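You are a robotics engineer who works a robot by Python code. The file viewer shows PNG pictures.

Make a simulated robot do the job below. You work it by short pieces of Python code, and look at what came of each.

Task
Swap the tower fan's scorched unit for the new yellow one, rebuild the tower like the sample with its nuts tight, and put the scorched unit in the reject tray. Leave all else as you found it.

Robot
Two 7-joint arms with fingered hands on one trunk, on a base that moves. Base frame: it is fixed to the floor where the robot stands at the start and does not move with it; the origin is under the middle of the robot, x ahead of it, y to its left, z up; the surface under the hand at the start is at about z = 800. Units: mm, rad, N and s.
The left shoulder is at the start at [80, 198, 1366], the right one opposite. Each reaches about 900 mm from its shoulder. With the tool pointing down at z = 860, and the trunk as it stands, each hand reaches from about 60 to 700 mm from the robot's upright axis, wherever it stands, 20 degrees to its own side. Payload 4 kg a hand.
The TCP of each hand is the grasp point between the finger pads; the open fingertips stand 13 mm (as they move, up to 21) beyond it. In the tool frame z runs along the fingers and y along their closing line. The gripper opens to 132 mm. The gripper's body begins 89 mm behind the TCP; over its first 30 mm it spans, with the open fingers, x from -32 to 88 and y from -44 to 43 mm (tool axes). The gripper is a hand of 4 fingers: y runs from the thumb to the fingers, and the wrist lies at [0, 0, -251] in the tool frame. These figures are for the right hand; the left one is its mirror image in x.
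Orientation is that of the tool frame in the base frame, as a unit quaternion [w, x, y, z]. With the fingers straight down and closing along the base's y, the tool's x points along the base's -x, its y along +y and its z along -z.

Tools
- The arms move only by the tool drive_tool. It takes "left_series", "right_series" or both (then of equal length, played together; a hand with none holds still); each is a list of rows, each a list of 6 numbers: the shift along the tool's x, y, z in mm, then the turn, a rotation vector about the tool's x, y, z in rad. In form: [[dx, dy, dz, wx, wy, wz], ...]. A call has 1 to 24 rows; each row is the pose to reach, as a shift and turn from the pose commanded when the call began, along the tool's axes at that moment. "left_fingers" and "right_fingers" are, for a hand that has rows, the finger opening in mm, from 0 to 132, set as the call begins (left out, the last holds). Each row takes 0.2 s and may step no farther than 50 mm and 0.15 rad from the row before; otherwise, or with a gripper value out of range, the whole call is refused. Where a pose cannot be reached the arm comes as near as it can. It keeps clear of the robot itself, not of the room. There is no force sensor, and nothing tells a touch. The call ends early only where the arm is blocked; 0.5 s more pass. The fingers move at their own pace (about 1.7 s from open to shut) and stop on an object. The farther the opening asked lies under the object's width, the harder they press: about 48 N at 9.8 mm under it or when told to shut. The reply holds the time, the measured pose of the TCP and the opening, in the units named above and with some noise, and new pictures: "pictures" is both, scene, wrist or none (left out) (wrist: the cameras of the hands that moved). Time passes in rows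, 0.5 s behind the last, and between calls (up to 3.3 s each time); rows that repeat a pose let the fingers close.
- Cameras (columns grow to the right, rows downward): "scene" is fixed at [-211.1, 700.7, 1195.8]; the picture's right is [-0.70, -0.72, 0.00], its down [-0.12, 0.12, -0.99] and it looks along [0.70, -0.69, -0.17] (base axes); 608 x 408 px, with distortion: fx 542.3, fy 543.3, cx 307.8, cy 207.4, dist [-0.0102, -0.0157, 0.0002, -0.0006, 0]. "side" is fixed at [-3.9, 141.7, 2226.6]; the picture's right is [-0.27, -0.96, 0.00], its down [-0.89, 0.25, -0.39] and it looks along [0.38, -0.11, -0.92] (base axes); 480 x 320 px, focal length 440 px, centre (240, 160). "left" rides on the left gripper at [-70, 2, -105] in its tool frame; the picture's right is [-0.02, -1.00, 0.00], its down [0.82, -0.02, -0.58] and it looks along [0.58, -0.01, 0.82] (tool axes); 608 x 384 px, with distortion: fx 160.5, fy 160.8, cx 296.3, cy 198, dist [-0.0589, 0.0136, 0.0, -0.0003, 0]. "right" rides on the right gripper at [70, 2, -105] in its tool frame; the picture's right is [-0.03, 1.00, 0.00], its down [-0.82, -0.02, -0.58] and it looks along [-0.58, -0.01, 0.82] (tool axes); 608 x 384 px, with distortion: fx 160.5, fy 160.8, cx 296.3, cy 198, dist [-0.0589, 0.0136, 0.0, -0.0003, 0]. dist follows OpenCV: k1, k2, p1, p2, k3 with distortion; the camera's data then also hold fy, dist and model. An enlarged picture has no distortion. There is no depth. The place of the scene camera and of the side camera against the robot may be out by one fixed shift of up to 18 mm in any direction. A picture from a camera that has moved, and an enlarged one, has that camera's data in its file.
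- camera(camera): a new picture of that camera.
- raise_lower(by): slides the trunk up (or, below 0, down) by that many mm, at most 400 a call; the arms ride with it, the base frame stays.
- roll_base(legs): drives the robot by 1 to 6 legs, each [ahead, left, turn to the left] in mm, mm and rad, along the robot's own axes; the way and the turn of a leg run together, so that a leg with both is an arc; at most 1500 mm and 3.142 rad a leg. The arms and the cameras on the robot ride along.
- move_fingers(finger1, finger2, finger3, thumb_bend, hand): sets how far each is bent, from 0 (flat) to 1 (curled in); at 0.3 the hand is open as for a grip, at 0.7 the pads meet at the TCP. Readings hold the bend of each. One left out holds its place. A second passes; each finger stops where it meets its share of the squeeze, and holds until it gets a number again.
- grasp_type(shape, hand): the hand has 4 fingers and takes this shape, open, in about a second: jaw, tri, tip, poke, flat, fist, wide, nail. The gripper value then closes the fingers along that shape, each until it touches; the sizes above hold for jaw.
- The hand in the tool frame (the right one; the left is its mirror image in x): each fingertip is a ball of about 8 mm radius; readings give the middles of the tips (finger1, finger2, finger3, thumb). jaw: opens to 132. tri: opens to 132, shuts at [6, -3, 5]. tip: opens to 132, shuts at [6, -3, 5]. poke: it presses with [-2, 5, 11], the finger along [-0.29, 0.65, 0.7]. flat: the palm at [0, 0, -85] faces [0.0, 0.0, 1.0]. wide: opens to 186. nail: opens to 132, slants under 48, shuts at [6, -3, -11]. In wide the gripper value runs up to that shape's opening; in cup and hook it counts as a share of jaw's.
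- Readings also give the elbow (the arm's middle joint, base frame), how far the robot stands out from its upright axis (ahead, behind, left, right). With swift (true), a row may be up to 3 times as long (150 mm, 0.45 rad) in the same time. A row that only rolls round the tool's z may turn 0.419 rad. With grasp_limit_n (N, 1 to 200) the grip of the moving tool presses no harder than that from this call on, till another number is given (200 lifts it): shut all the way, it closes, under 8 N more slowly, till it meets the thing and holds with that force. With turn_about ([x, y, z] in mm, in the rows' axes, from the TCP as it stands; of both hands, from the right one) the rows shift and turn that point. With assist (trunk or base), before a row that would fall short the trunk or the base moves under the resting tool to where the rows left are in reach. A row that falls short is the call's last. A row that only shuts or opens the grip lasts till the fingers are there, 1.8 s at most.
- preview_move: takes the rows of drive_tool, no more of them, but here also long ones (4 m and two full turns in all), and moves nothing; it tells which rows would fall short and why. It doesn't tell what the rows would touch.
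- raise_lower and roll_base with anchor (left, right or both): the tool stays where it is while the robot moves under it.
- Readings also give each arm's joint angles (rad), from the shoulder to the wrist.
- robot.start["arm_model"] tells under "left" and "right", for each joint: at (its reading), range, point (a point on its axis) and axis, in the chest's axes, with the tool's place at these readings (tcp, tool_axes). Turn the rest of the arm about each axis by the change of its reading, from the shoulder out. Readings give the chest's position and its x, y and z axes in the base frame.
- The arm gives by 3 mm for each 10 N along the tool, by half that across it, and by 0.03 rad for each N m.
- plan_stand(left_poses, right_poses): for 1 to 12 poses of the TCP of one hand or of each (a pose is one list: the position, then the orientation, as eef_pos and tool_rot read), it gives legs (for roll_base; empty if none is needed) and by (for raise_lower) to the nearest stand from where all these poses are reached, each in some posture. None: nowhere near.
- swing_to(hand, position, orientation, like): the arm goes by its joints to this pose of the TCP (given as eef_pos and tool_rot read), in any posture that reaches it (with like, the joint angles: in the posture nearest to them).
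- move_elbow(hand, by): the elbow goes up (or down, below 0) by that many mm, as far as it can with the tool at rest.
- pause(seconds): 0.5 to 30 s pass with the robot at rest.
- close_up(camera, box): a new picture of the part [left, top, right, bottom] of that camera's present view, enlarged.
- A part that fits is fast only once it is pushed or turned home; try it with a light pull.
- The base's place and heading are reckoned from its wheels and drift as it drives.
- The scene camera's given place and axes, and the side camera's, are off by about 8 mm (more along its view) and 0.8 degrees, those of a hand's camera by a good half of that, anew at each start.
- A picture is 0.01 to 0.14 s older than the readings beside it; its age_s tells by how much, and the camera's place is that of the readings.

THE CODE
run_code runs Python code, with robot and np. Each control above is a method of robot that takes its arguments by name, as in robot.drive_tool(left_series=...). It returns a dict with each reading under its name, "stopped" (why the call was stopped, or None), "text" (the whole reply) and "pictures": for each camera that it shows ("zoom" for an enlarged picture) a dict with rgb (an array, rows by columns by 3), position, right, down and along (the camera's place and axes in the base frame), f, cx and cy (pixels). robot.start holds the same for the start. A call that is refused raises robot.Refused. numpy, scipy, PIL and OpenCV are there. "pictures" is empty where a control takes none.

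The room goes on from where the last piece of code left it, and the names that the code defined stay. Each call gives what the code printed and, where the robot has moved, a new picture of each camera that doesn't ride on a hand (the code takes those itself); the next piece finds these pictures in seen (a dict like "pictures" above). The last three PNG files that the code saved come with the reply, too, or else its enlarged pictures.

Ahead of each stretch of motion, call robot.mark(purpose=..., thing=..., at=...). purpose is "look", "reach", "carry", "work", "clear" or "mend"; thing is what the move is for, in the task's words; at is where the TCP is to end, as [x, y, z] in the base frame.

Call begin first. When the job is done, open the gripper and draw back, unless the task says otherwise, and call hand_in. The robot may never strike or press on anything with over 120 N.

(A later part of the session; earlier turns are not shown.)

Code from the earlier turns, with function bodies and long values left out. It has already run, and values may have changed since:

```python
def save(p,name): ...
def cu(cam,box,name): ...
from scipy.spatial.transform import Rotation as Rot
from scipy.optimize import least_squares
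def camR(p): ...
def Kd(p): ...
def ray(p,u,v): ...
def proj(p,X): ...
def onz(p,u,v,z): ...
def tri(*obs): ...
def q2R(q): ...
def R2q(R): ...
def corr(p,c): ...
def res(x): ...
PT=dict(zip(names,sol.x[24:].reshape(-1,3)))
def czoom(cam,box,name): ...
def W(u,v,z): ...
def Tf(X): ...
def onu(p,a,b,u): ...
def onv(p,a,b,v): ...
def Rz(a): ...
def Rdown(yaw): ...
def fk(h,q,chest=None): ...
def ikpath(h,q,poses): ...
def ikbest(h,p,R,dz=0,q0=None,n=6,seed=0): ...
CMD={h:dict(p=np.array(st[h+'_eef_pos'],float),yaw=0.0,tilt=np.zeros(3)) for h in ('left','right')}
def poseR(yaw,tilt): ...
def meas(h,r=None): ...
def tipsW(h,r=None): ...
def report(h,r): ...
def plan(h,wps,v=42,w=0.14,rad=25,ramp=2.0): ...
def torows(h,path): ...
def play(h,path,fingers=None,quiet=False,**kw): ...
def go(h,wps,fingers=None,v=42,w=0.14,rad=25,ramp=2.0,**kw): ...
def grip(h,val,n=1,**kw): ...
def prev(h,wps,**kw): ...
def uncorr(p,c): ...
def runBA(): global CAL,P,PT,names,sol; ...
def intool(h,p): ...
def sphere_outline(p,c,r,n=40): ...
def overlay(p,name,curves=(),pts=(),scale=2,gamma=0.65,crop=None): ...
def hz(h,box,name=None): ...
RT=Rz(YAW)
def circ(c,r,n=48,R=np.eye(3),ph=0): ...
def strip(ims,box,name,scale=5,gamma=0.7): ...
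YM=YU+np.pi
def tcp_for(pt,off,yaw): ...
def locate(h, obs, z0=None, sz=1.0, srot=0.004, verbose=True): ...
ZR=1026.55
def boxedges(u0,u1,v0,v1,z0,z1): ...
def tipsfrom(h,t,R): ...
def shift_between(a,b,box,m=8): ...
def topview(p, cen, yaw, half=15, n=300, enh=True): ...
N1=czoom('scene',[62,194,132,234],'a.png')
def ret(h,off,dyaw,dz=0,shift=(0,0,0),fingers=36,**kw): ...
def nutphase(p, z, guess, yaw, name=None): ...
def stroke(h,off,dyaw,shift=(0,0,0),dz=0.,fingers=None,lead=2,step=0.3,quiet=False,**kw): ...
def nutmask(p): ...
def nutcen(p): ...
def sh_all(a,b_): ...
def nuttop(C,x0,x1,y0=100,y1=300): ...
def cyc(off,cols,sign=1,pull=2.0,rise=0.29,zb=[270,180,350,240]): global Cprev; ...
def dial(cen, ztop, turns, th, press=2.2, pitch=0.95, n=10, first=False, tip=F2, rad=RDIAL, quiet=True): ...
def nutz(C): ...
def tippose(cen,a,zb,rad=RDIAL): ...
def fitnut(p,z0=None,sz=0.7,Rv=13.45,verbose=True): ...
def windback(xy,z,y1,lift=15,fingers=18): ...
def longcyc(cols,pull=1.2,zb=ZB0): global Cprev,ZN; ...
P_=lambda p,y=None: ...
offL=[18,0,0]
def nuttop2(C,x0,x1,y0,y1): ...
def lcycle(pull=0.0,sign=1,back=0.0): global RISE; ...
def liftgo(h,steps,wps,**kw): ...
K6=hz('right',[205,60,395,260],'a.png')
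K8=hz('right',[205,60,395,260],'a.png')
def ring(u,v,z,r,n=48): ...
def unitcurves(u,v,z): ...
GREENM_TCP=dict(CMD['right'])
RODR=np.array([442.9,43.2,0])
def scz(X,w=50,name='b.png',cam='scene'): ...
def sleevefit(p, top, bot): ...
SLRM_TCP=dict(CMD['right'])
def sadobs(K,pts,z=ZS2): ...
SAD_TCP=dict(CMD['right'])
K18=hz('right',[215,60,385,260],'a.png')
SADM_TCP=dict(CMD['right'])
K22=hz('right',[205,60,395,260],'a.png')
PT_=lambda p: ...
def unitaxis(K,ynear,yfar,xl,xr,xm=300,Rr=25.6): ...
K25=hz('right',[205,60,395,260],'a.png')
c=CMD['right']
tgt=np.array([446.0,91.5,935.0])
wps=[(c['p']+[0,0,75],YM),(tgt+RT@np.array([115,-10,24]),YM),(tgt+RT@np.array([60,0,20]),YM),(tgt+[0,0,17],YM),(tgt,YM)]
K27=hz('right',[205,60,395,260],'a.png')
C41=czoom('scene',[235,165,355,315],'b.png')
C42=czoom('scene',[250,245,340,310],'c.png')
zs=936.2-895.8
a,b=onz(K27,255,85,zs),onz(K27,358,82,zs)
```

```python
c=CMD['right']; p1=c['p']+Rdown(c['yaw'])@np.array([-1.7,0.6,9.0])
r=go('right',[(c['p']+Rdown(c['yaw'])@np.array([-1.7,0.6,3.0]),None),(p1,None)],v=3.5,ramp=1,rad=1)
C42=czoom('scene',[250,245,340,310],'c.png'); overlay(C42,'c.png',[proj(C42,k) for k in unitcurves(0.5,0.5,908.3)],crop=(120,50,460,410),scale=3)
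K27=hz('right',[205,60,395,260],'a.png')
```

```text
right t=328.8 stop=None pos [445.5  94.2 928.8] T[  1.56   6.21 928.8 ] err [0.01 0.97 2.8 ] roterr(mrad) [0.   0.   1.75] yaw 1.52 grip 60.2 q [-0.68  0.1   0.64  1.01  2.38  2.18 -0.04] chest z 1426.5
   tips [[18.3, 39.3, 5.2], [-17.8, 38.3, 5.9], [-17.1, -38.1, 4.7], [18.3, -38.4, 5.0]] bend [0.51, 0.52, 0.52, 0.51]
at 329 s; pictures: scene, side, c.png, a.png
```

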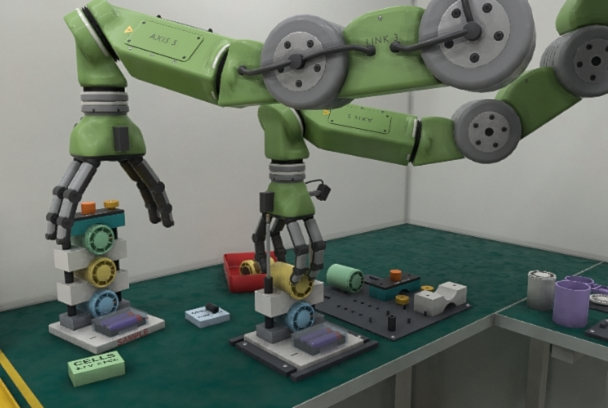

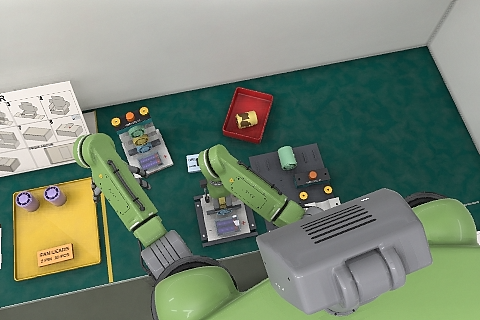

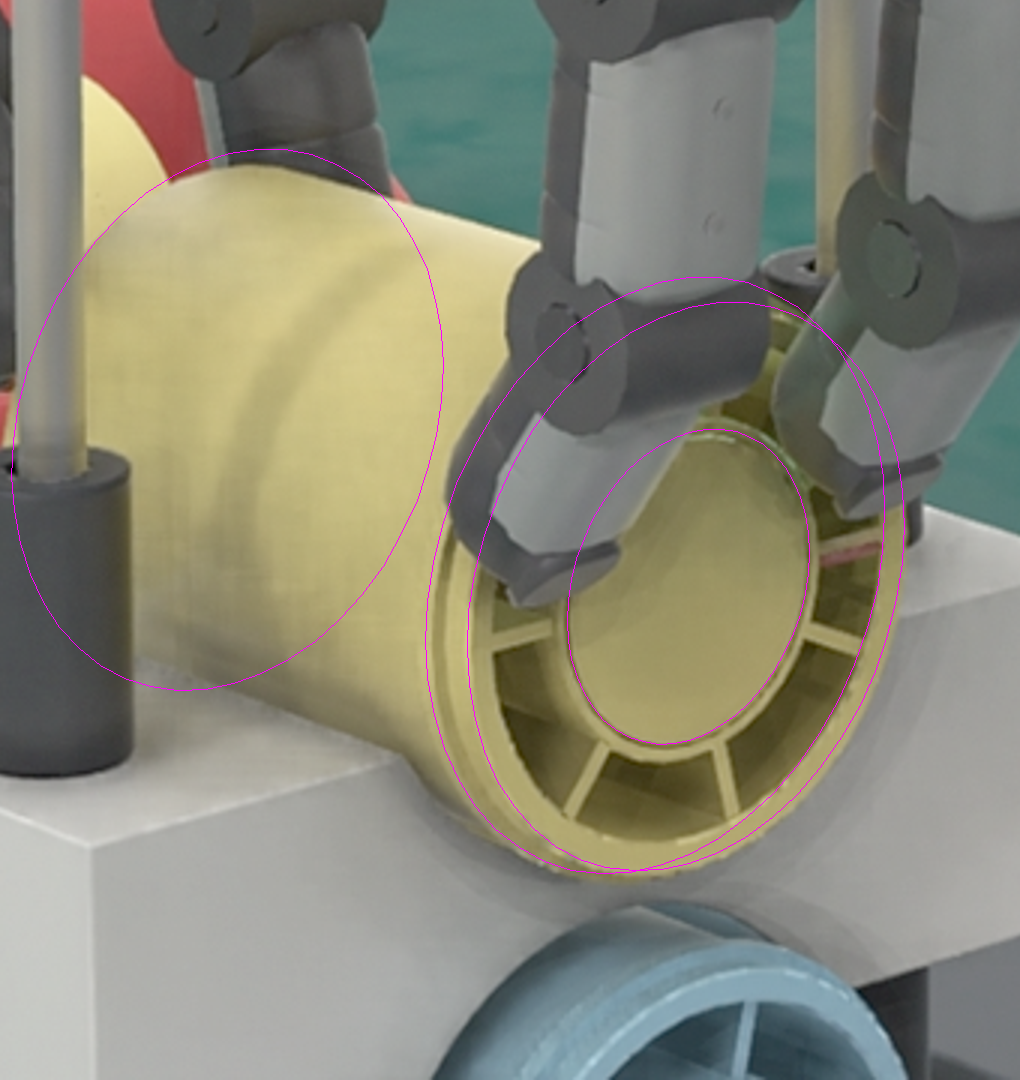

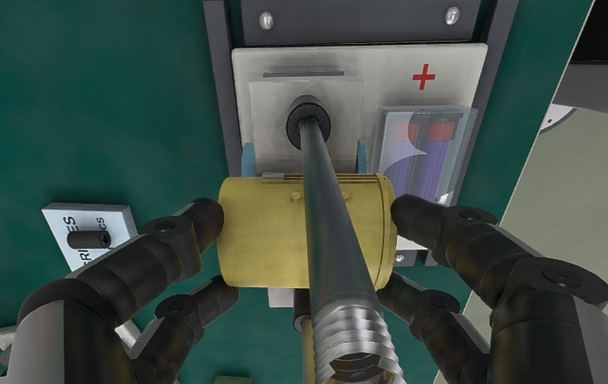

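```python
c=CMD['right']; robot.mark(purpose='clear',thing='new yellow unit',at=list(c['p']+[0,0,130]))
play('right',[P_(c['p']+[0,0,.5]),P_(c['p']+[0,0,1]),P_(c['p']+[0,0,10]),P_(c['p']+[0,0,32])],fingers=82,quiet=True)
K28=hz('right',[205,60,395,260],'c.png')
tgt=SADM_TCP['p']+[0,0,0.5]
robot.mark(purpose='reach',thing='upper saddle',at=list(tgt))
c=CMD['right']
r=go('right',[(np.r_[c['p'][:2],1066],YM),(np.array([400,-90,1055.]),YM),(tgt+[0,0,105],YM),(tgt+[0,0,24],YM)],fingers=58,v=44,rad=28)
K29=hz('right',[215,60,385,260],'a.png'); C43=czoom('scene',[245,245,345,345],'b.png')
```

```text
right t=335.2 stop=None pos [ 342.2 -225.6  855.4] T[ -84.29 -318.71  855.4 ] err [-0.8  0.4  2.9] roterr(mrad) [0.   0.   1.75] yaw 1.52 grip 57.1 q [ 0.11 -0.72  0.91  1.38  2.52  1.92 -0.68] chest z 1425.9
   tips [[18.1, 36.9, 5.2], [-18.1, 37.7, 4.5], [-18.4, -37.4, 5.1], [17.5, -37.0, 5.9]] bend [0.53, 0.53, 0.53, 0.53]
at 335 s; pictures: scene, side, c.png, a.png, b.png
```

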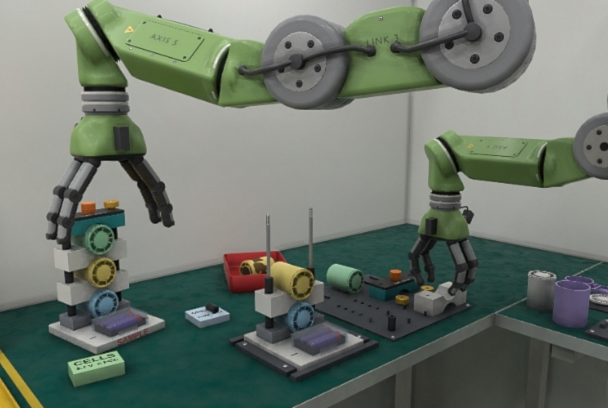

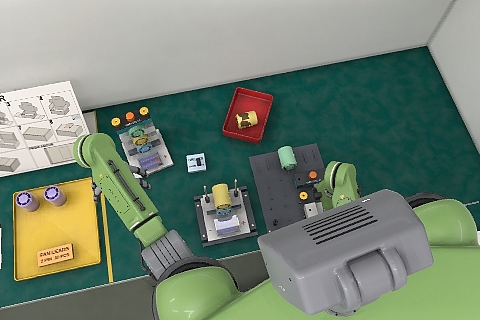

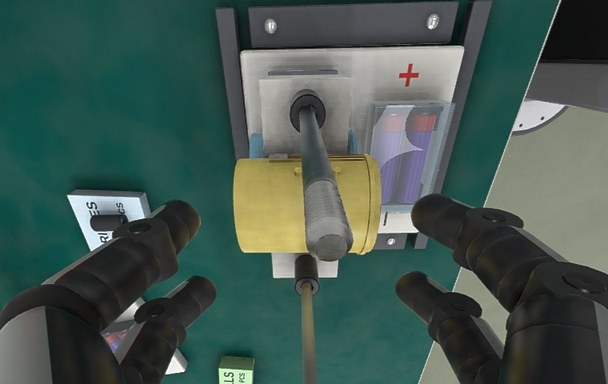

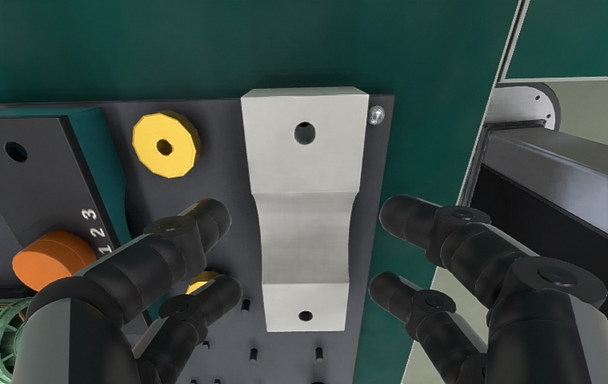

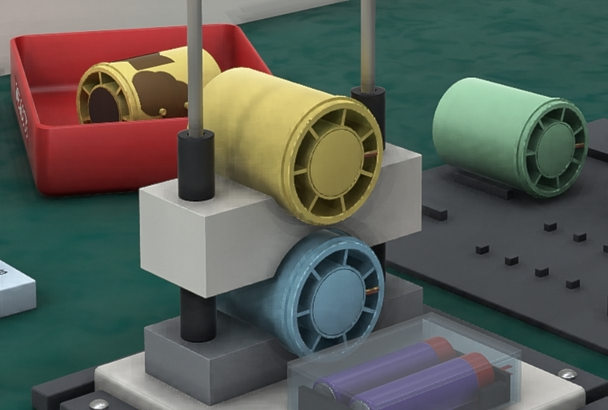

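```python
def fitrect(K,pts,holes=None,z0=None,tilt=False,hw=21.6):
    # top face in the tool frame: corners near-back, near-front, far-back, far-front
    M=np.array([[57.4,-hw,0],[57.4,hw,0],[-57.4,-hw,0],[-57.4,hw,0]]+([[45.9,0,0],[-45.9,0,0]] if holes else []))
    uv=np.array(list(pts)+(list(holes) if holes else []),float)
    def f(x):
        X=M@Rot.from_rotvec(x[3:6]).as_matrix().T+x[:3]
        return np.r_[(proj(K,X)-uv).ravel(),x[3:5]/(0.03 if tilt else 0.003),[] if z0 is None else [(x[2]-z0)/0.7]]
    s=least_squares(f,np.r_[0,0,z0 or 0,0,0,0],x_scale=[1,1,1,.01,.01,.01])
    print('centre',s.x[:3],'rot mrad',s.x[3:]*1000,'res',s.fun[:2*len(M)].round(1)); return s.x
x=fitrect(K29,[(241,97),(368,95),(267,331),(344,330)],[(305,133),(305.5,316)])
x0=fitrect(K18,[(229,108),(388,105),(262,370),(353,369)],[(308.5,151),(307,355)])
c=CMD['right']; p1=c['p']+Rdown(c['yaw'])@np.array([x[0],x[1]-0.3,x[2]-x0[2]+0.3]); y1=c['yaw']-x[5]
r=go('right',[(p1,y1)],v=11,ramp=1,quiet=True)
r=play('right',[P_(p1)]*3,fingers=32,grasp_limit_n=42)
K30=hz('right',[215,60,385,260],'a.png'); E18=scz(p1-[0,0,10],110,'b.png')
```

```text
centre [-0.14  0.01 16.1 ] rot mrad [-0.   -0.25  1.44] res [-0.   0.6  0.5 -0.3  0.1  0.  -0.2  0.  -0.3 -0.2 -0.2 -0.2]
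centre [-0.24  0.42 -9.29] rot mrad [ 0.04 -1.45  2.9 ] res [-0.7  0.2  0.9 -0.1  1.5  0.  -1.9  0.1 -0.3  0.1  0.3 -0.5]
right t=337.6 stop=None pos [ 341.8 -225.7  827.9] T[ -84.69 -318.83  827.9 ] err [-1.5   0.18  1.1 ] roterr(mrad) [0.   0.   3.19] yaw 1.52 grip 39.9 q [ 0.11 -0.67  0.84  1.34  2.57  1.82 -0.63] chest z 1425.9
   tips [[18.5, 27.2, 4.4], [-17.8, 27.0, 3.4], [-18.1, -25.8, 3.8], [17.8, -24.9, 3.4]] bend [0.59, 0.59, 0.6, 0.58]
at 338 s; pictures: scene, side, a.png, b.png
```

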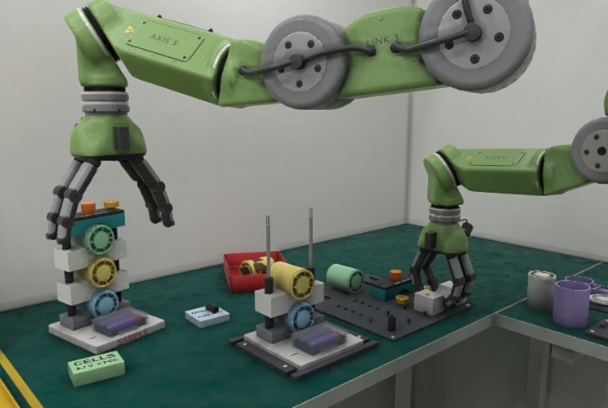

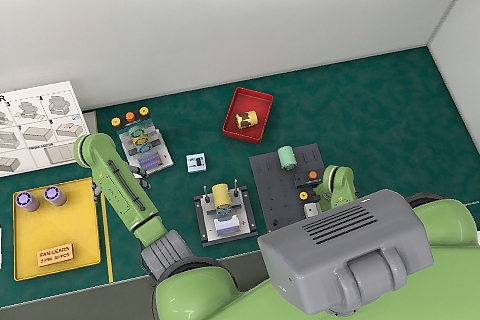

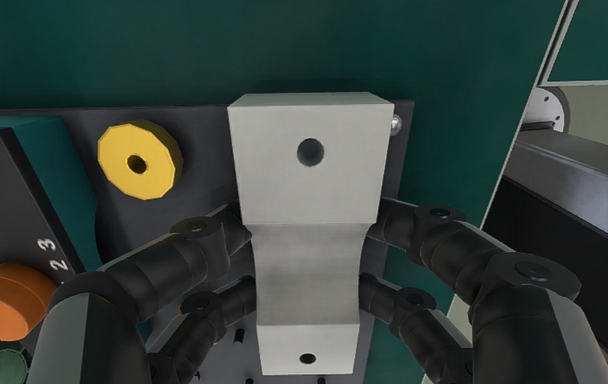

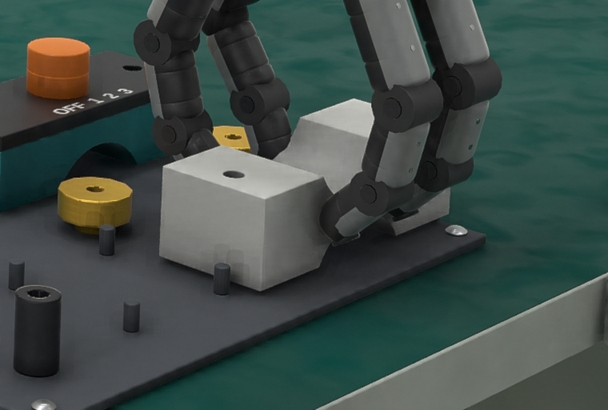

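```python
c=CMD['right']; tgt=np.r_[SAD_TCP['p'][:2]+[0.4,-0.5],1052.5]
robot.mark(purpose='carry',thing='upper saddle',at=[tgt[0],tgt[1],948])
r=liftgo('right',[3,11],[(c['p']+[0,0,120],YM),(np.array([400,-90,1072.]),YM),(tgt+[0,0,22],YM),(tgt,YM)],v=38,rad=40,ramp=2.5)
K31=hz('right',[215,60,385,260],'a.png'); C44=czoom('scene',[248,178,333,235],'b.png'); L1=czoom('left',[470,190,608,285],'c.png')
```

```text
right t=341.7 stop=None pos [ 444.3   88.9 1052. ] T[   0.65    0.85 1052.  ] err [-0.58 -0.85 -0.5 ] roterr(mrad) [-1.38  1.45  1.75] yaw 1.52 grip 40.2 q [-0.67 -0.01  1.15  0.82  2.11  2.56 -0.3 ] chest z 1428.5
   tips [[18.5, 27.2, 4.4], [-17.8, 27.0, 3.4], [-18.1, -25.8, 3.8], [19.7, -24.2, 3.4]] bend [0.59, 0.59, 0.6, 0.58]
at 342 s; pictures: scene, side, a.png, b.png, c.png
```

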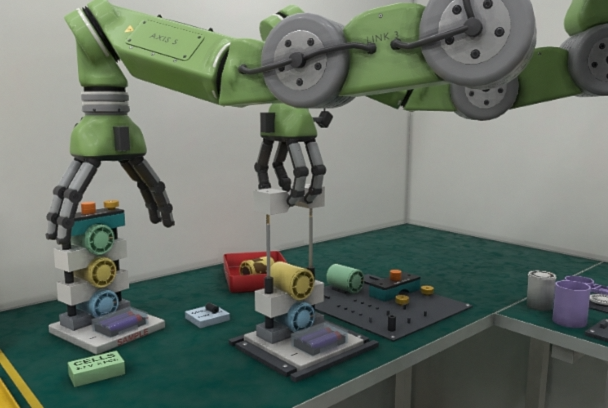

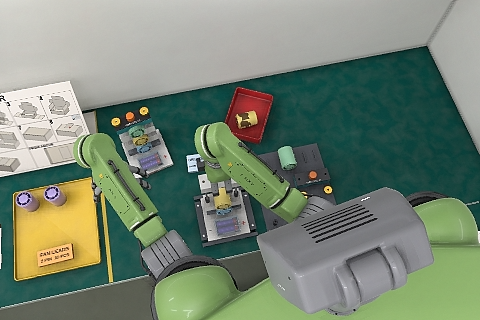

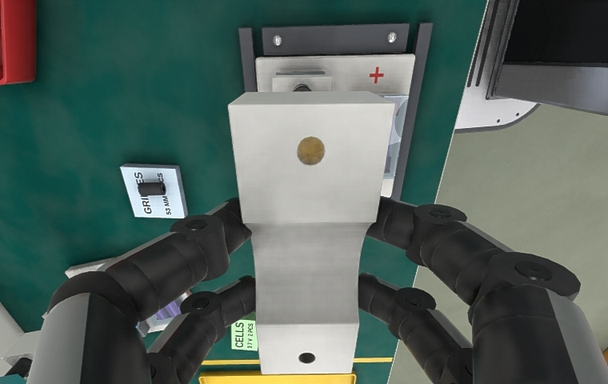

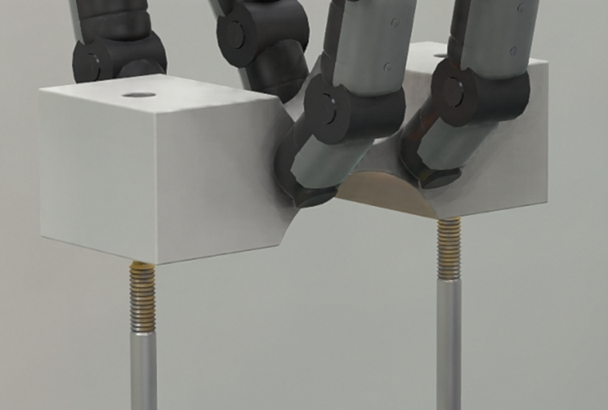

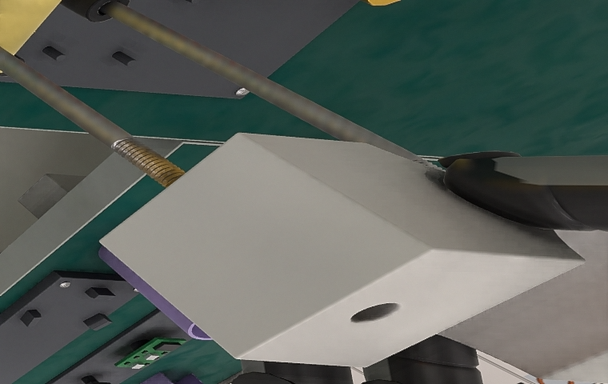

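```python
def bearing_off(p,a,b,X):
    # sideways offset (mm) of the point seen at a from the upright line seen at b, near the place X; and that direction
    o,wa=ray(p,*a); _,wb=ray(p,*b); d=np.linalg.norm((np.array(X)-o)[:2]); wb=wb[:2]/np.linalg.norm(wb[:2]); n=np.array([-wb[1],wb[0]])
    return float(n@wa[:2]/np.linalg.norm(wa[:2])*d),n
def offset2(*m):
    return np.linalg.lstsq(np.array([k[1] for k in m]),np.array([k[0] for k in m]),rcond=None)[0]
def rodcentre(p,y,x0,x1):
    g=p['rgb'][y-3:y+4,x0:x1].astype(float).mean((0,2)); bg=np.median(np.r_[g[:3],g[-3:]]); d=np.abs(np.diff(g)); idx=np.nonzero(d>6)[0]; return x0+(idx[0]+idx[-1])/2+0.5
xl,xr=rodcentre(C44,300,120,168),rodcentre(C44,250,428,472); print(xl,xr)
m1=bearing_off(C44,(139.5,94.5),(xl,300),W(0,46,1030)); m2=bearing_off(L1,(375,312),(150,163),W(0,46,1030))
print(m1,m2,'left hole minus rod (tower axes)',RT[:2,:2].T@offset2(m1,m2))
def fitblock(obs,z0):
    def f(x):
        R=Rot.from_rotvec(x[3:]).as_matrix(); r=[]
        for p,M,uv in obs: r+=list(proj(p,W(*(R@np.array(M)+x[:3])))[0]-uv)
        return np.r_[r,x[3:5]/0.02]
    s=least_squares(f,np.r_[0,0,z0,0,0,0],x_scale=[1,1,1,.01,.01,.01]); print(s.x[:3],s.x[3:]*1000,s.fun.round(1)); return s.x
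x=fitblock([(C44,(-21.7,57.4,0),(157,113)),(C44,(21.7,57.4,0),(39,89)),(C44,(-21.7,-57.4,0),(548,62)),(C44,(-21.7,57.4,-33.8),(159,264)),(C44,(-21.7,-57.4,-33.8),(548,203)),(C44,(21.7,57.4,-33.8),(41,236)),(C44,(0,45.9,0),(139.5,94.5))],1064)
Rb=Rot.from_rotvec(x[3:]).as_matrix()
for v,uv in ((45.9,(xl,300)),(-45.9,(xr,250))):
    hb=W(*(Rb@np.array([0,v,-33.8])+x[:3])); print(v,bearing_off(C44,proj(C44,hb)[0],uv,hb))
xk=fitrect(K31,[(228,107),(394,105),(260,374),(354,372)],[(311,150.5),(307,358)],tilt=True)
```

```text
142.0 448.5
(0.029249160465750622, array([0.65, 0.76])) (1.3451019876645967, array([ 0.88, -0.47])) left hole minus rod (tower axes) [ 1.11 -0.81]
[  -1.98    1.59 1064.41] [ -2.29  -2.63 -11.41] [-0.1 -1.3  0.5 -0.7  0.3 -0.4 -0.4  1.5 -0.8  0.3  1.   0.6 -0.4  0.  -0.1 -0.1]
45.9 (0.10291711801504776, array([0.65, 0.76]))
-45.9 (-0.28500591683130283, array([0.71, 0.71]))
centre [  0.34   0.64 -11.89] rot mrad [12.87  0.3  10.57] res [ 0.3 -0.5  0.1 -0.7  2.4  0.  -2.6  0.5 -0.5  0.9  0.2  0.2]
at 342 s; pictures: none, as the robot has not moved
```

```python
c=CMD['right']; p1=c['p']+RT@np.array([-0.6,0.5,0])
r=play('right',[P_(p1-[0,0,s]) for s in (1,3,5.5,8,11,15,19)])
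K32=hz('right',[215,60,385,260],'a.png'); C45=czoom('scene',[248,185,333,242],'b.png')
print(shift_between(K31,K32,(220,95,300,240)),shift_between(K31,K32,(250,330,365,380)))
```

```text
right t=344.0 stop=None pos [ 443.6   90.7 1035.3] T[  -0.15    2.61 1035.3 ] err [-0.71  0.42  1.8 ] roterr(mrad) [0.   0.   1.75] yaw 1.52 grip 40.2 q [-0.67 -0.02  1.09  0.86  2.15  2.5  -0.26] chest z 1429.8
   tips [[18.5, 27.2, 4.4], [-17.8, 27.0, 3.4], [-18.1, -25.8, 3.8], [19.7, -24.2, 3.4]] bend [0.59, 0.59, 0.6, 0.58]
(array([0., 0.]), 1.0) (array([ 0.67, -6.  ]), 0.54)
at 344 s; pictures: scene, side, a.png, b.png
```

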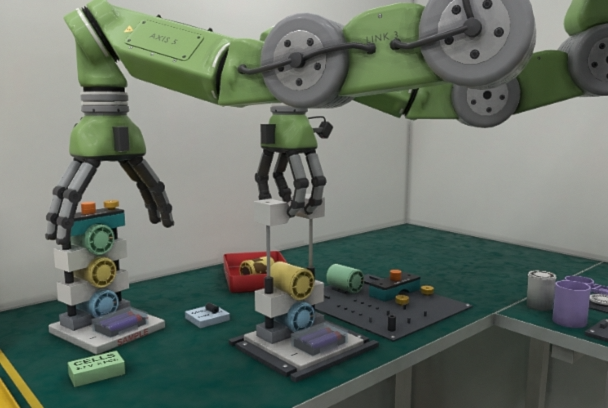

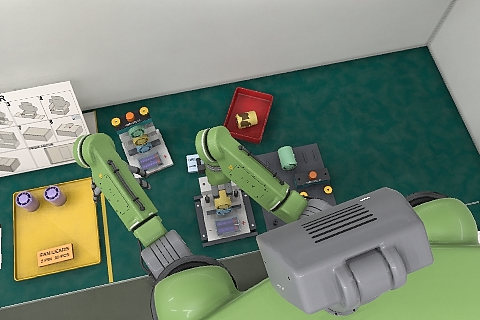

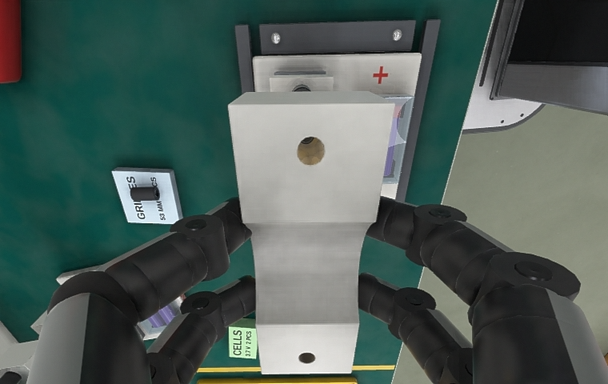

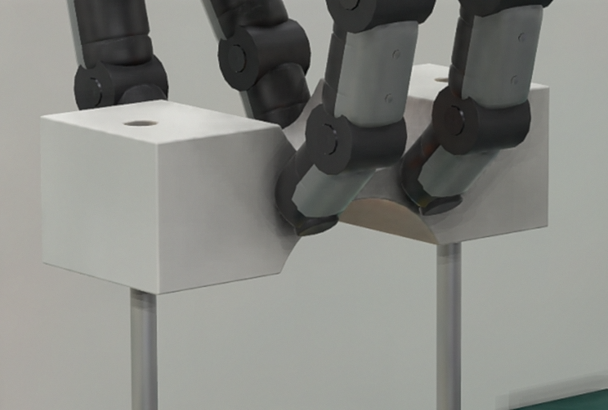

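```python
c=CMD['right']; p1=np.r_[SAD_TCP['p'][:2]+[0.2,-0.2],949.0]
r=go('right',[(p1,None)],v=11,ramp=2)
K33=hz('right',[215,60,385,260],'a.png'); C46=czoom('scene',[250,230,330,295],'b.png'); C47=czoom('scene',[282,250,327,280],'c.png')
```

```text
right t=346.4 stop=None pos [443.3  91.1 951.5] T[ -0.47   3.   951.5 ] err [-1.38  1.05  2.5 ] roterr(mrad) [0.   0.   1.75] yaw 1.52 grip 40.2 q [-0.67  0.03  0.81  0.94  2.35  2.22 -0.07] chest z 1429.8
   tips [[18.5, 27.2, 4.4], [-17.8, 27.0, 3.4], [-18.1, -25.8, 3.8], [19.7, -24.2, 3.4]] bend [0.59, 0.59, 0.6, 0.58]
at 346 s; pictures: scene, side, a.png, b.png, c.png
```

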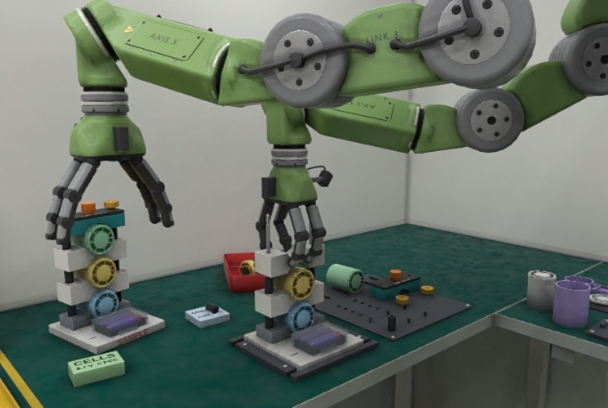

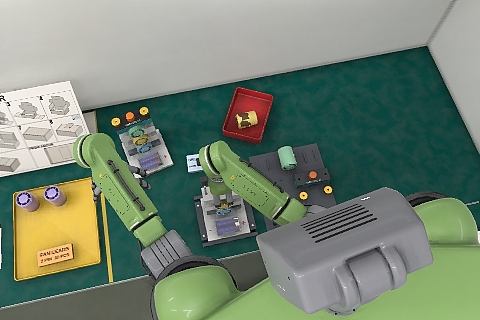

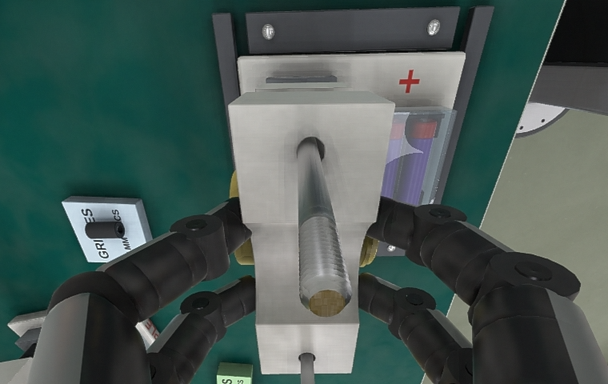

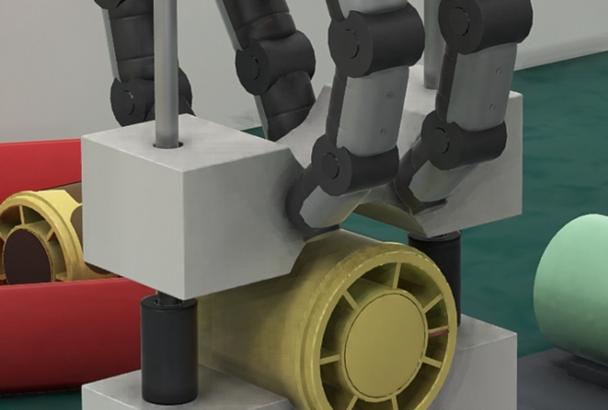

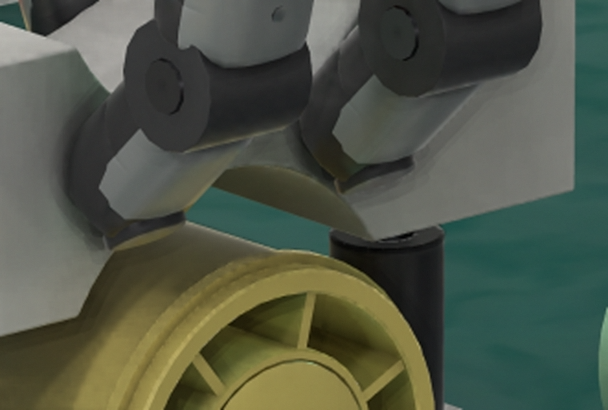

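```python
c=CMD['right']; r=go('right',[(c['p']-[0,0,4.0],None)],v=2.5,ramp=1,quiet=True)
c=CMD['right']; robot.mark(purpose='clear',thing='upper saddle',at=list(c['p']+[0,0,110]))
play('right',[P_(c['p']),P_(c['p']+[0,0,2]),P_(c['p']+[0,0,12]),P_(c['p']+[0,0,34])],fingers=54,quiet=True)
K34=hz('right',[215,60,385,260],'c.png')
tgt=SLRM_TCP['p']+[0,0,-2.5]
robot.mark(purpose='reach',thing='right sleeve',at=list(tgt))
c=CMD['right']
r=go('right',[(np.r_[c['p'][:2],1066],YM),(np.array([375,-25,1050.]),YM),(tgt+[0,0,110],YM),(tgt+[0,0,16],YM)],fingers=30,v=44,rad=28)
K35=hz('right',[255,105,345,200],'a.png'); overlay(K35,'a.png',gamma=0.5); C48=czoom('scene',[245,235,345,345],'b.png')
```

```text
right t=353.2 stop=None pos [342.  -41.8 843.5] T[ -94.43 -135.19  843.5 ] err [0.72 0.51 1.7 ] roterr(mrad) [0.   0.   1.75] yaw 1.52 grip 30.5 q [-0.54 -0.53  0.81  1.27  2.54  1.89 -0.01] chest z 1433.8
   tips [[17.9, 22.2, 4.6], [-17.3, 22.7, 5.6], [-17.7, -22.5, 4.8], [18.9, -23.1, 5.2]] bend [0.61, 0.61, 0.61, 0.61]
at 353 s; pictures: scene, side, c.png, a.png, b.png
```

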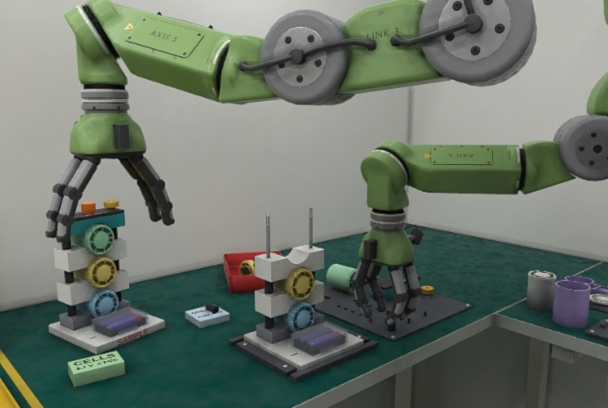

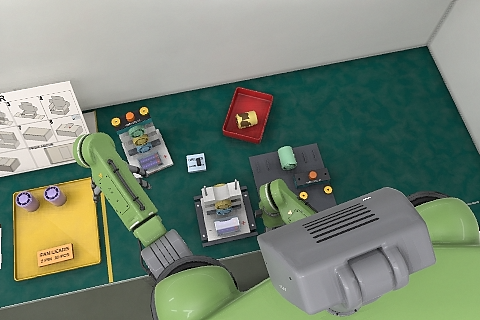

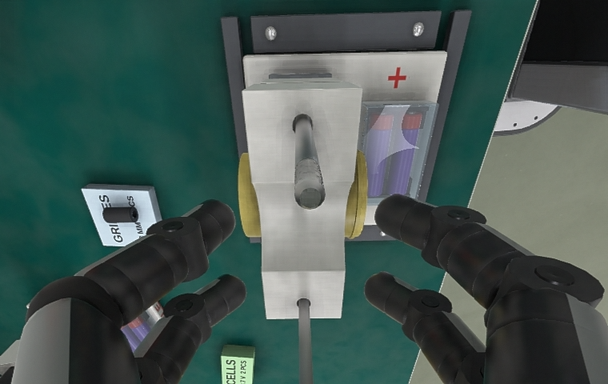

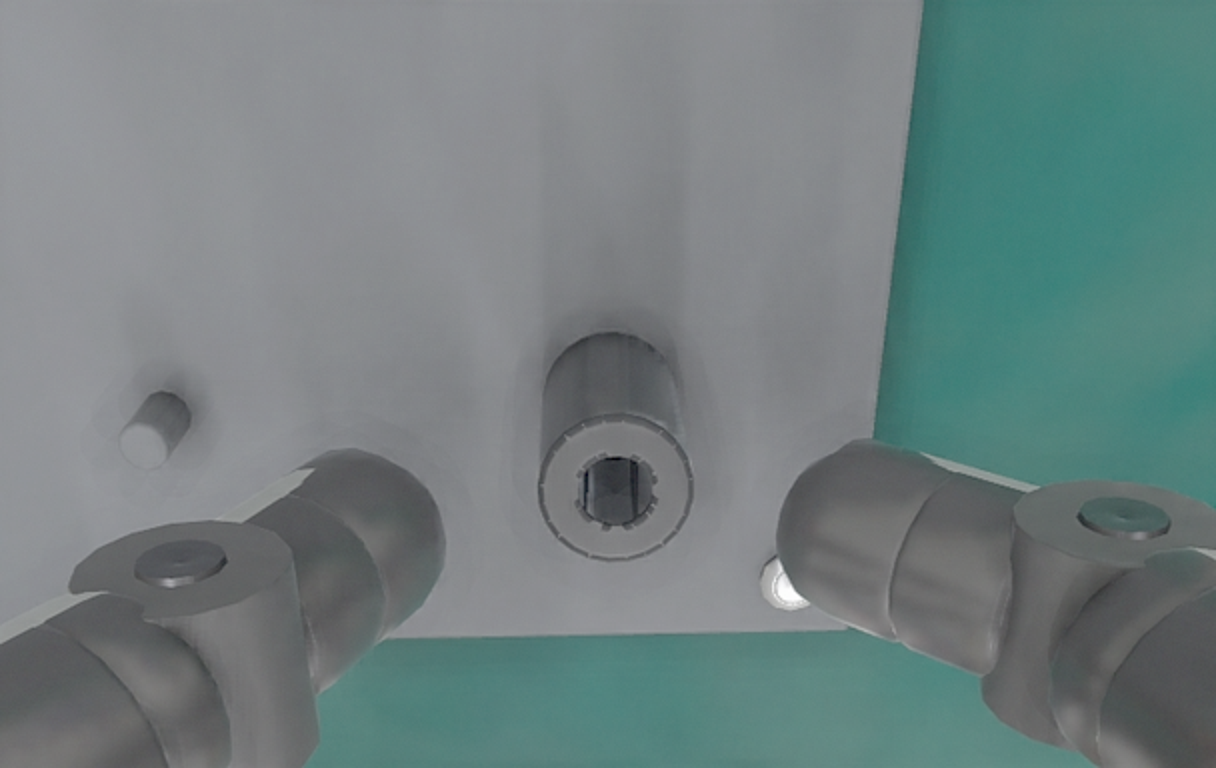

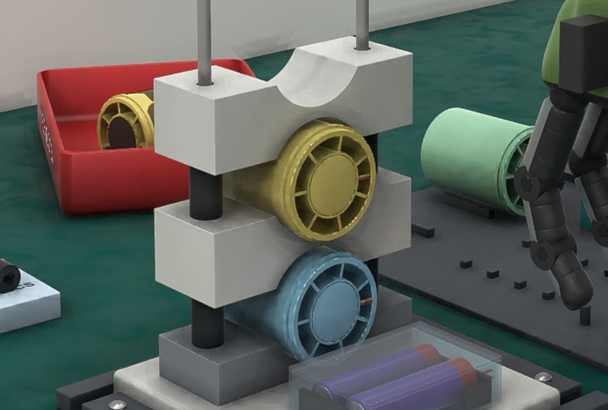

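```python
for z in (13,14,15): print(z,onz(K35,308,244,z),np.linalg.norm(onz(K35,269.5,244,z)-onz(K35,346.5,244,z)),onz(K35,305,166,z+25.5)-[7.4,0,0])
x=onz(K35,308,244,14.0)
c=CMD['right']; p1=c['p']+Rdown(c['yaw'])@np.array([x[0]-18,x[1],17.0])
r=go('right',[(p1,None)],v=9,ramp=1,quiet=True)
r=play('right',[P_(p1)]*4,fingers=4,grasp_limit_n=22)
K36=hz('right',[255,105,345,200],'c.png')
robot.mark(purpose='carry',thing='right sleeve',at=list(tcp_for(RODR+[0,0,978],offL,YM)))
r=play('right',[P_(p1+[0,0,s]) for s in (2,6,11,17,24)])
K37=hz('right',[255,105,345,200],'a.png'); E19=scz(PT['p1n']+[0,0,25],60)
```

```text
13 [19.    0.17 13.  ] 14.527781806310074 [18.4   0.15 38.5 ]
14 [18.56  0.19 14.  ] 14.65744210177463 [18.1   0.17 39.5 ]
15 [18.12  0.22 15.  ] 14.787102397239185 [17.79  0.19 40.5 ]
right t=356.1 stop=None pos [339.6 -43.4 827.2] T[ -96.74 -136.92  827.2 ] err [-1.45 -0.55  2.4 ] roterr(mrad) [0.   0.   1.75] yaw 1.52 grip 8.6 q [-0.54 -0.5   0.77  1.24  2.57  1.82  0.01] chest z 1433.8
   tips [[18.2, 12.6, 3.7], [-17.9, 4.8, 2.9], [-18.3, -4.9, 1.8], [18.5, -11.2, 3.5]] bend [0.68, 0.72, 0.72, 0.68]
right t=357.5 stop=None pos [339.6 -43.3 850.2] T[ -96.75 -136.82  850.2 ] err [-1.45 -0.45  1.4 ] roterr(mrad) [0.   0.   1.75] yaw 1.52 grip 8.6 q [-0.54 -0.55  0.83  1.29  2.53  1.91 -0.03] chest z 1433.8
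   tips [[18.2, 12.6, 3.7], [-17.9, 4.8, 2.9], [-18.3, -4.9, 1.8], [19.0, -9.8, 3.8]] bend [0.68, 0.72, 0.72, 0.68]
at 358 s; pictures: scene, side, c.png, a.png, b.png
```

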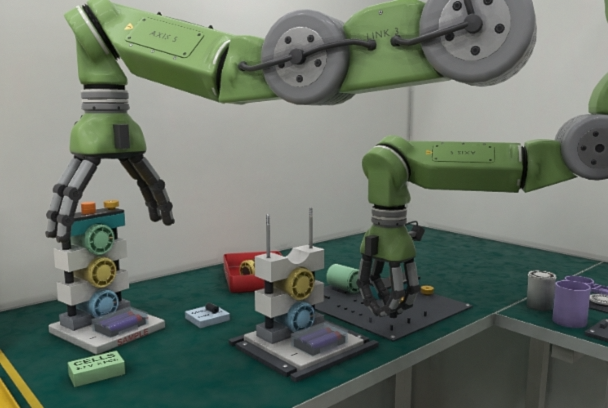

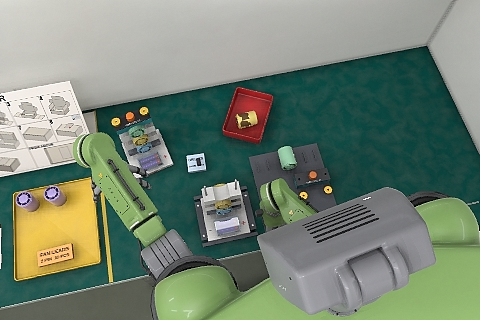

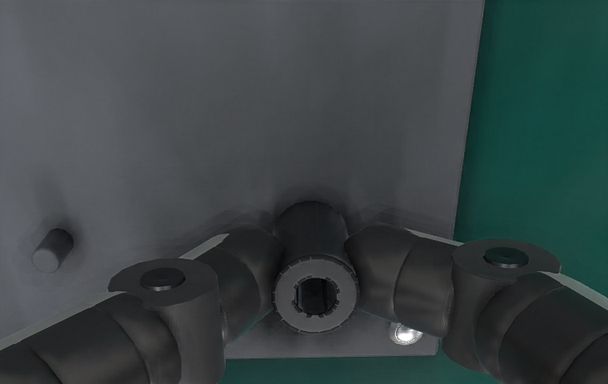

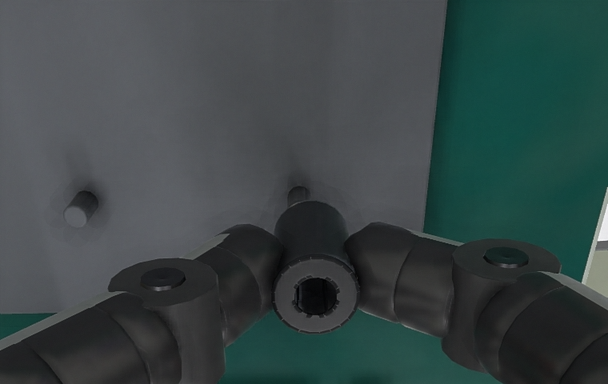

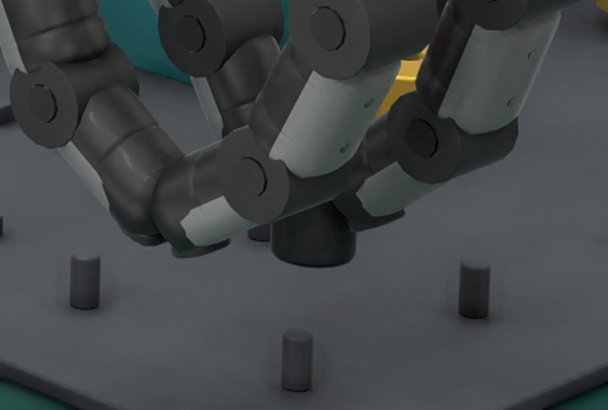

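```python
c=CMD['right']; tgt=tcp_for([441.8,43.2,1052.5],[17.3,1.0,0],YM)
r=go('right',[(c['p']+[0,0,110],YM),(np.array([385,10,1072.]),YM),(tgt+[0,0,20],YM),(tgt,YM)],v=32,rad=40,ramp=2.5)
K38=hz('right',[255,105,345,200],'a.png'); C49=czoom('scene',[285,182,345,222],'b.png'); L2=czoom('left',[520,190,608,275],'c.png')
```

```text
right t=360.5 stop=None pos [ 442.1   60.5 1052.7] T[  -0.01  -27.62 1052.7 ] err [-1.63  0.08  0.2 ] roterr(mrad) [-1.38  1.45  1.75] yaw 1.52 grip 8.5 q [-0.62 -0.12  1.25  0.83  2.12  2.55 -0.35] chest z 1434.0
   tips [[18.2, 12.6, 3.7], [-17.9, 4.8, 2.9], [-18.3, -4.9, 1.8], [19.0, -9.8, 3.8]] bend [0.68, 0.72, 0.72, 0.68]
at 361 s; pictures: scene, side, a.png, b.png, c.png
```

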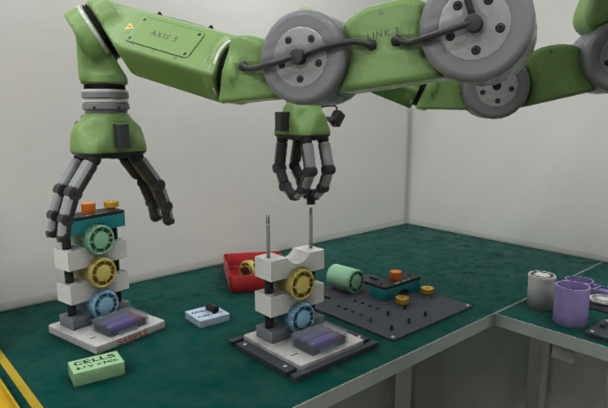

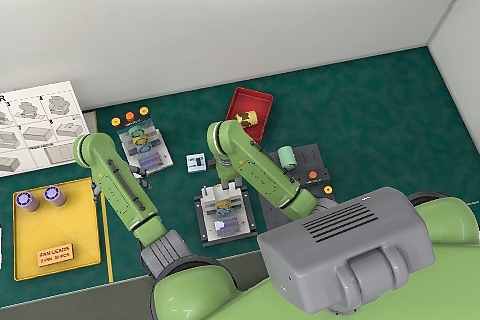

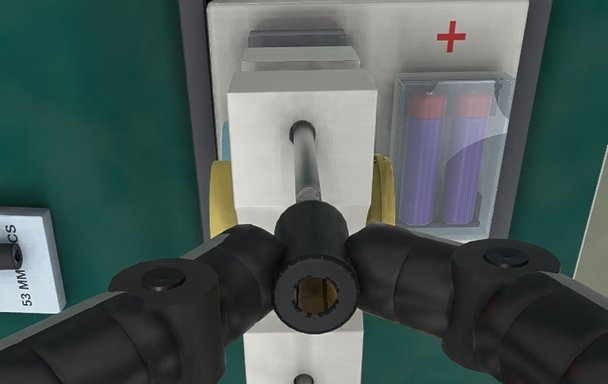

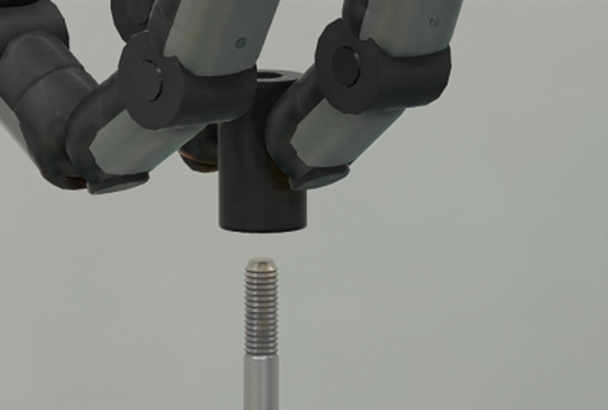

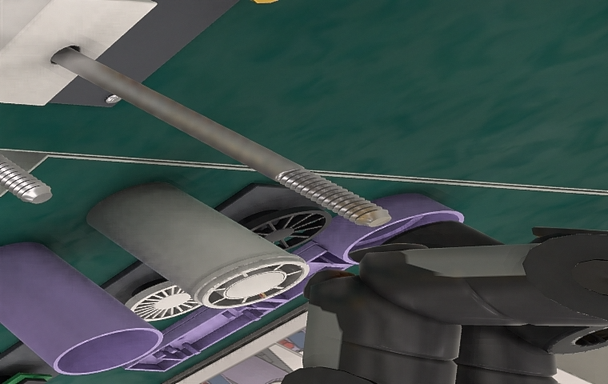

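```python
c=CMD['right']; p1=c['p']+[0.2,0.2,0]
r=play('right',[P_(p1-[0,0,s]) for s in (2,5,8,11,15,20)],quiet=True)
C50=czoom('scene',[285,182,345,222],'c.png'); K39=hz('right',[255,105,345,200],'a.png')
print(shift_between(K38,K39,(272,255,360,336)))
if np.abs(shift_between(K38,K39,(272,255,360,336))[0]).max()<4:
    r=go('right',[(p1+[0.3,0.6,-76.6],None)],v=10,ramp=1.5)
    C51=czoom('scene',[280,220,350,267],'b.png'); K39=hz('right',[255,105,345,200],'a.png')
```

```text
(array([0.33, 0.  ]), 0.98)
right t=364.5 stop=None pos [443.5  61.4 976.4] T[  1.34 -26.65 976.4 ] err [-0.73  0.18  0.5 ] roterr(mrad) [0.   0.   1.75] yaw 1.52 grip 8.3 q [-0.62 -0.09  0.98  0.93  2.3   2.3  -0.17] chest z 1433.3
   tips [[18.2, 12.6, 3.7], [-17.9, 4.8, 2.9], [-18.3, -4.9, 1.8], [19.0, -9.8, 3.8]] bend [0.67, 0.72, 0.72, 0.68]
at 364 s; pictures: scene, side, c.png, b.png, a.png
```

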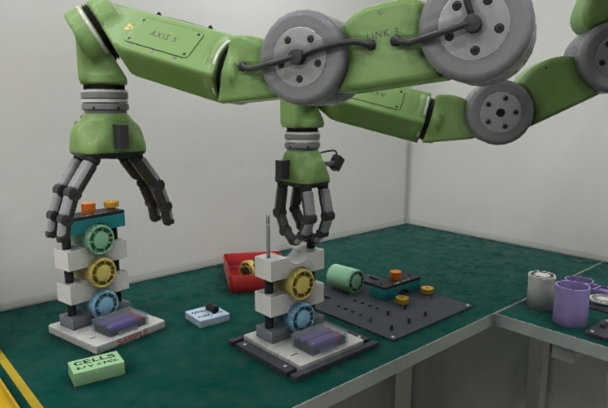

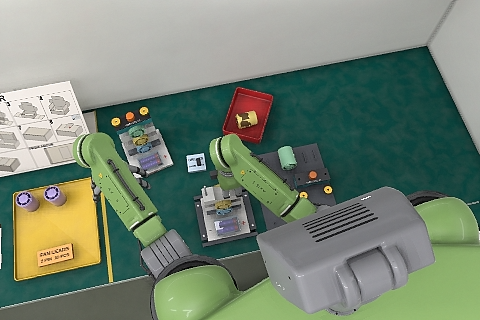

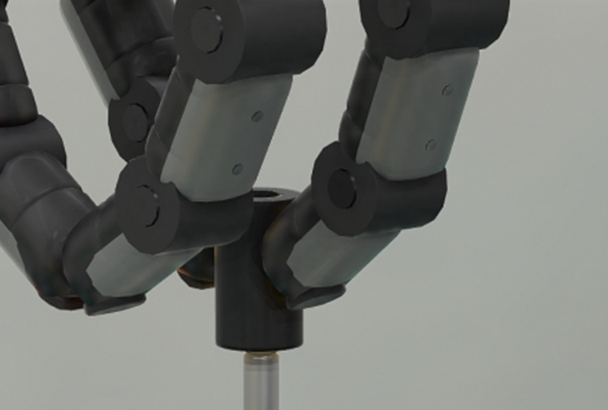

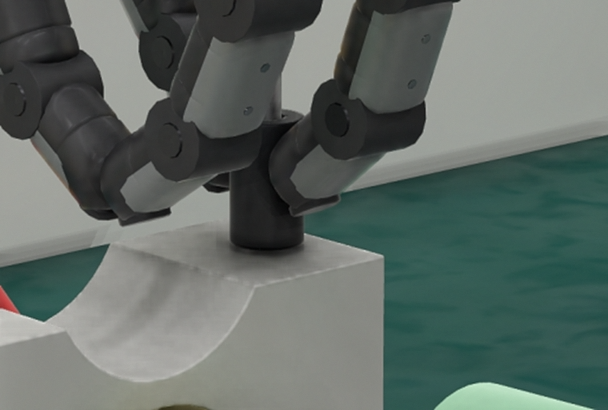

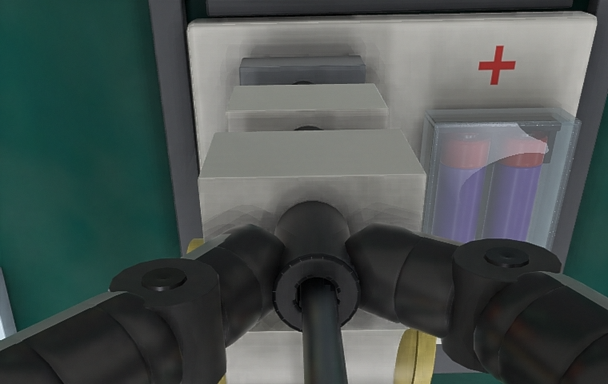

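```python
c=CMD['right']; robot.mark(purpose='clear',thing='right sleeve',at=list(c['p']+[0,0,85]))
play('right',[P_(c['p']),P_(c['p']+[0,0,2]),P_(c['p']+[0,0,14]),P_(c['p']+[0,0,40])],fingers=32,quiet=True)
tgt=GREENM_TCP['p']+[0,0,34]
robot.mark(purpose='reach',thing='green unit',at=list(GREENM_TCP['p']))
c=CMD['right']
r=go('right',[(np.r_[c['p'][:2],1066],YM),(np.array([510,-70,1035.]),YM),(tgt+[0,0,60],YM),(tgt,YM)],fingers=84,v=44,rad=22)
M1=czoom('scene',[180,290,240,330],'a.png'); M2=czoom('side',[176,148,216,175],'b.png')
e0,err0=tri((M1,361,204),(M2,279,204)); print('near end',e0,err0, onz(M1,361,204,821),onz(M2,279,204,821))
print('far top',onz(M2,262,117,828.4),'near top',onz(M2,277,194,828.4))
SN=czoom('scene',[62,194,132,234]); SD=czoom('side',[105,103,165,143],'c.png'); print('sample right rod',tri((N1,425,92),(SD,311,61)),'left',onz(SD,86,148,1026))
report('left',r)
```

```text
right t=369.4 stop=None pos [ 545.1 -167.8  885.5] T[ 115.18 -250.02  885.5 ] err [-0.1  -0.84  3.7 ] roterr(mrad) [1.45 1.38 0.37] yaw 1.52 grip 83.5 q [-0.06  0.08  0.71  0.78  2.53  1.91 -0.5 ] chest z 1433.0
   tips [[17.9, 50.1, 5.3], [-18.4, 50.1, 5.7], [-17.6, -48.4, 5.6], [19.2, -50.1, 5.0]] bend [0.45, 0.45, 0.45, 0.45]
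near end [603.9  130.58 821.31] [0.0, 0.0] [604.6  130.11 821.  ] [604.02 130.56 821.  ]
far top [629.03 129.03 828.4 ] near top [604.06 130.49 828.4 ]
Traceback (most recent call last):
  File "code111", line 11, in <module>
    SN=czoom('scene',[62,194,132,234]); SD=czoom('side',[105,103,165,143],'c.png'); print('sample right rod',tri((N1,425,92),(SD,311,61)),'left',onz(SD,86,148,1026))
TypeError: czoom() missing 1 required positional argument: 'name'
at 369 s; pictures: scene, side, a.png, b.png
```

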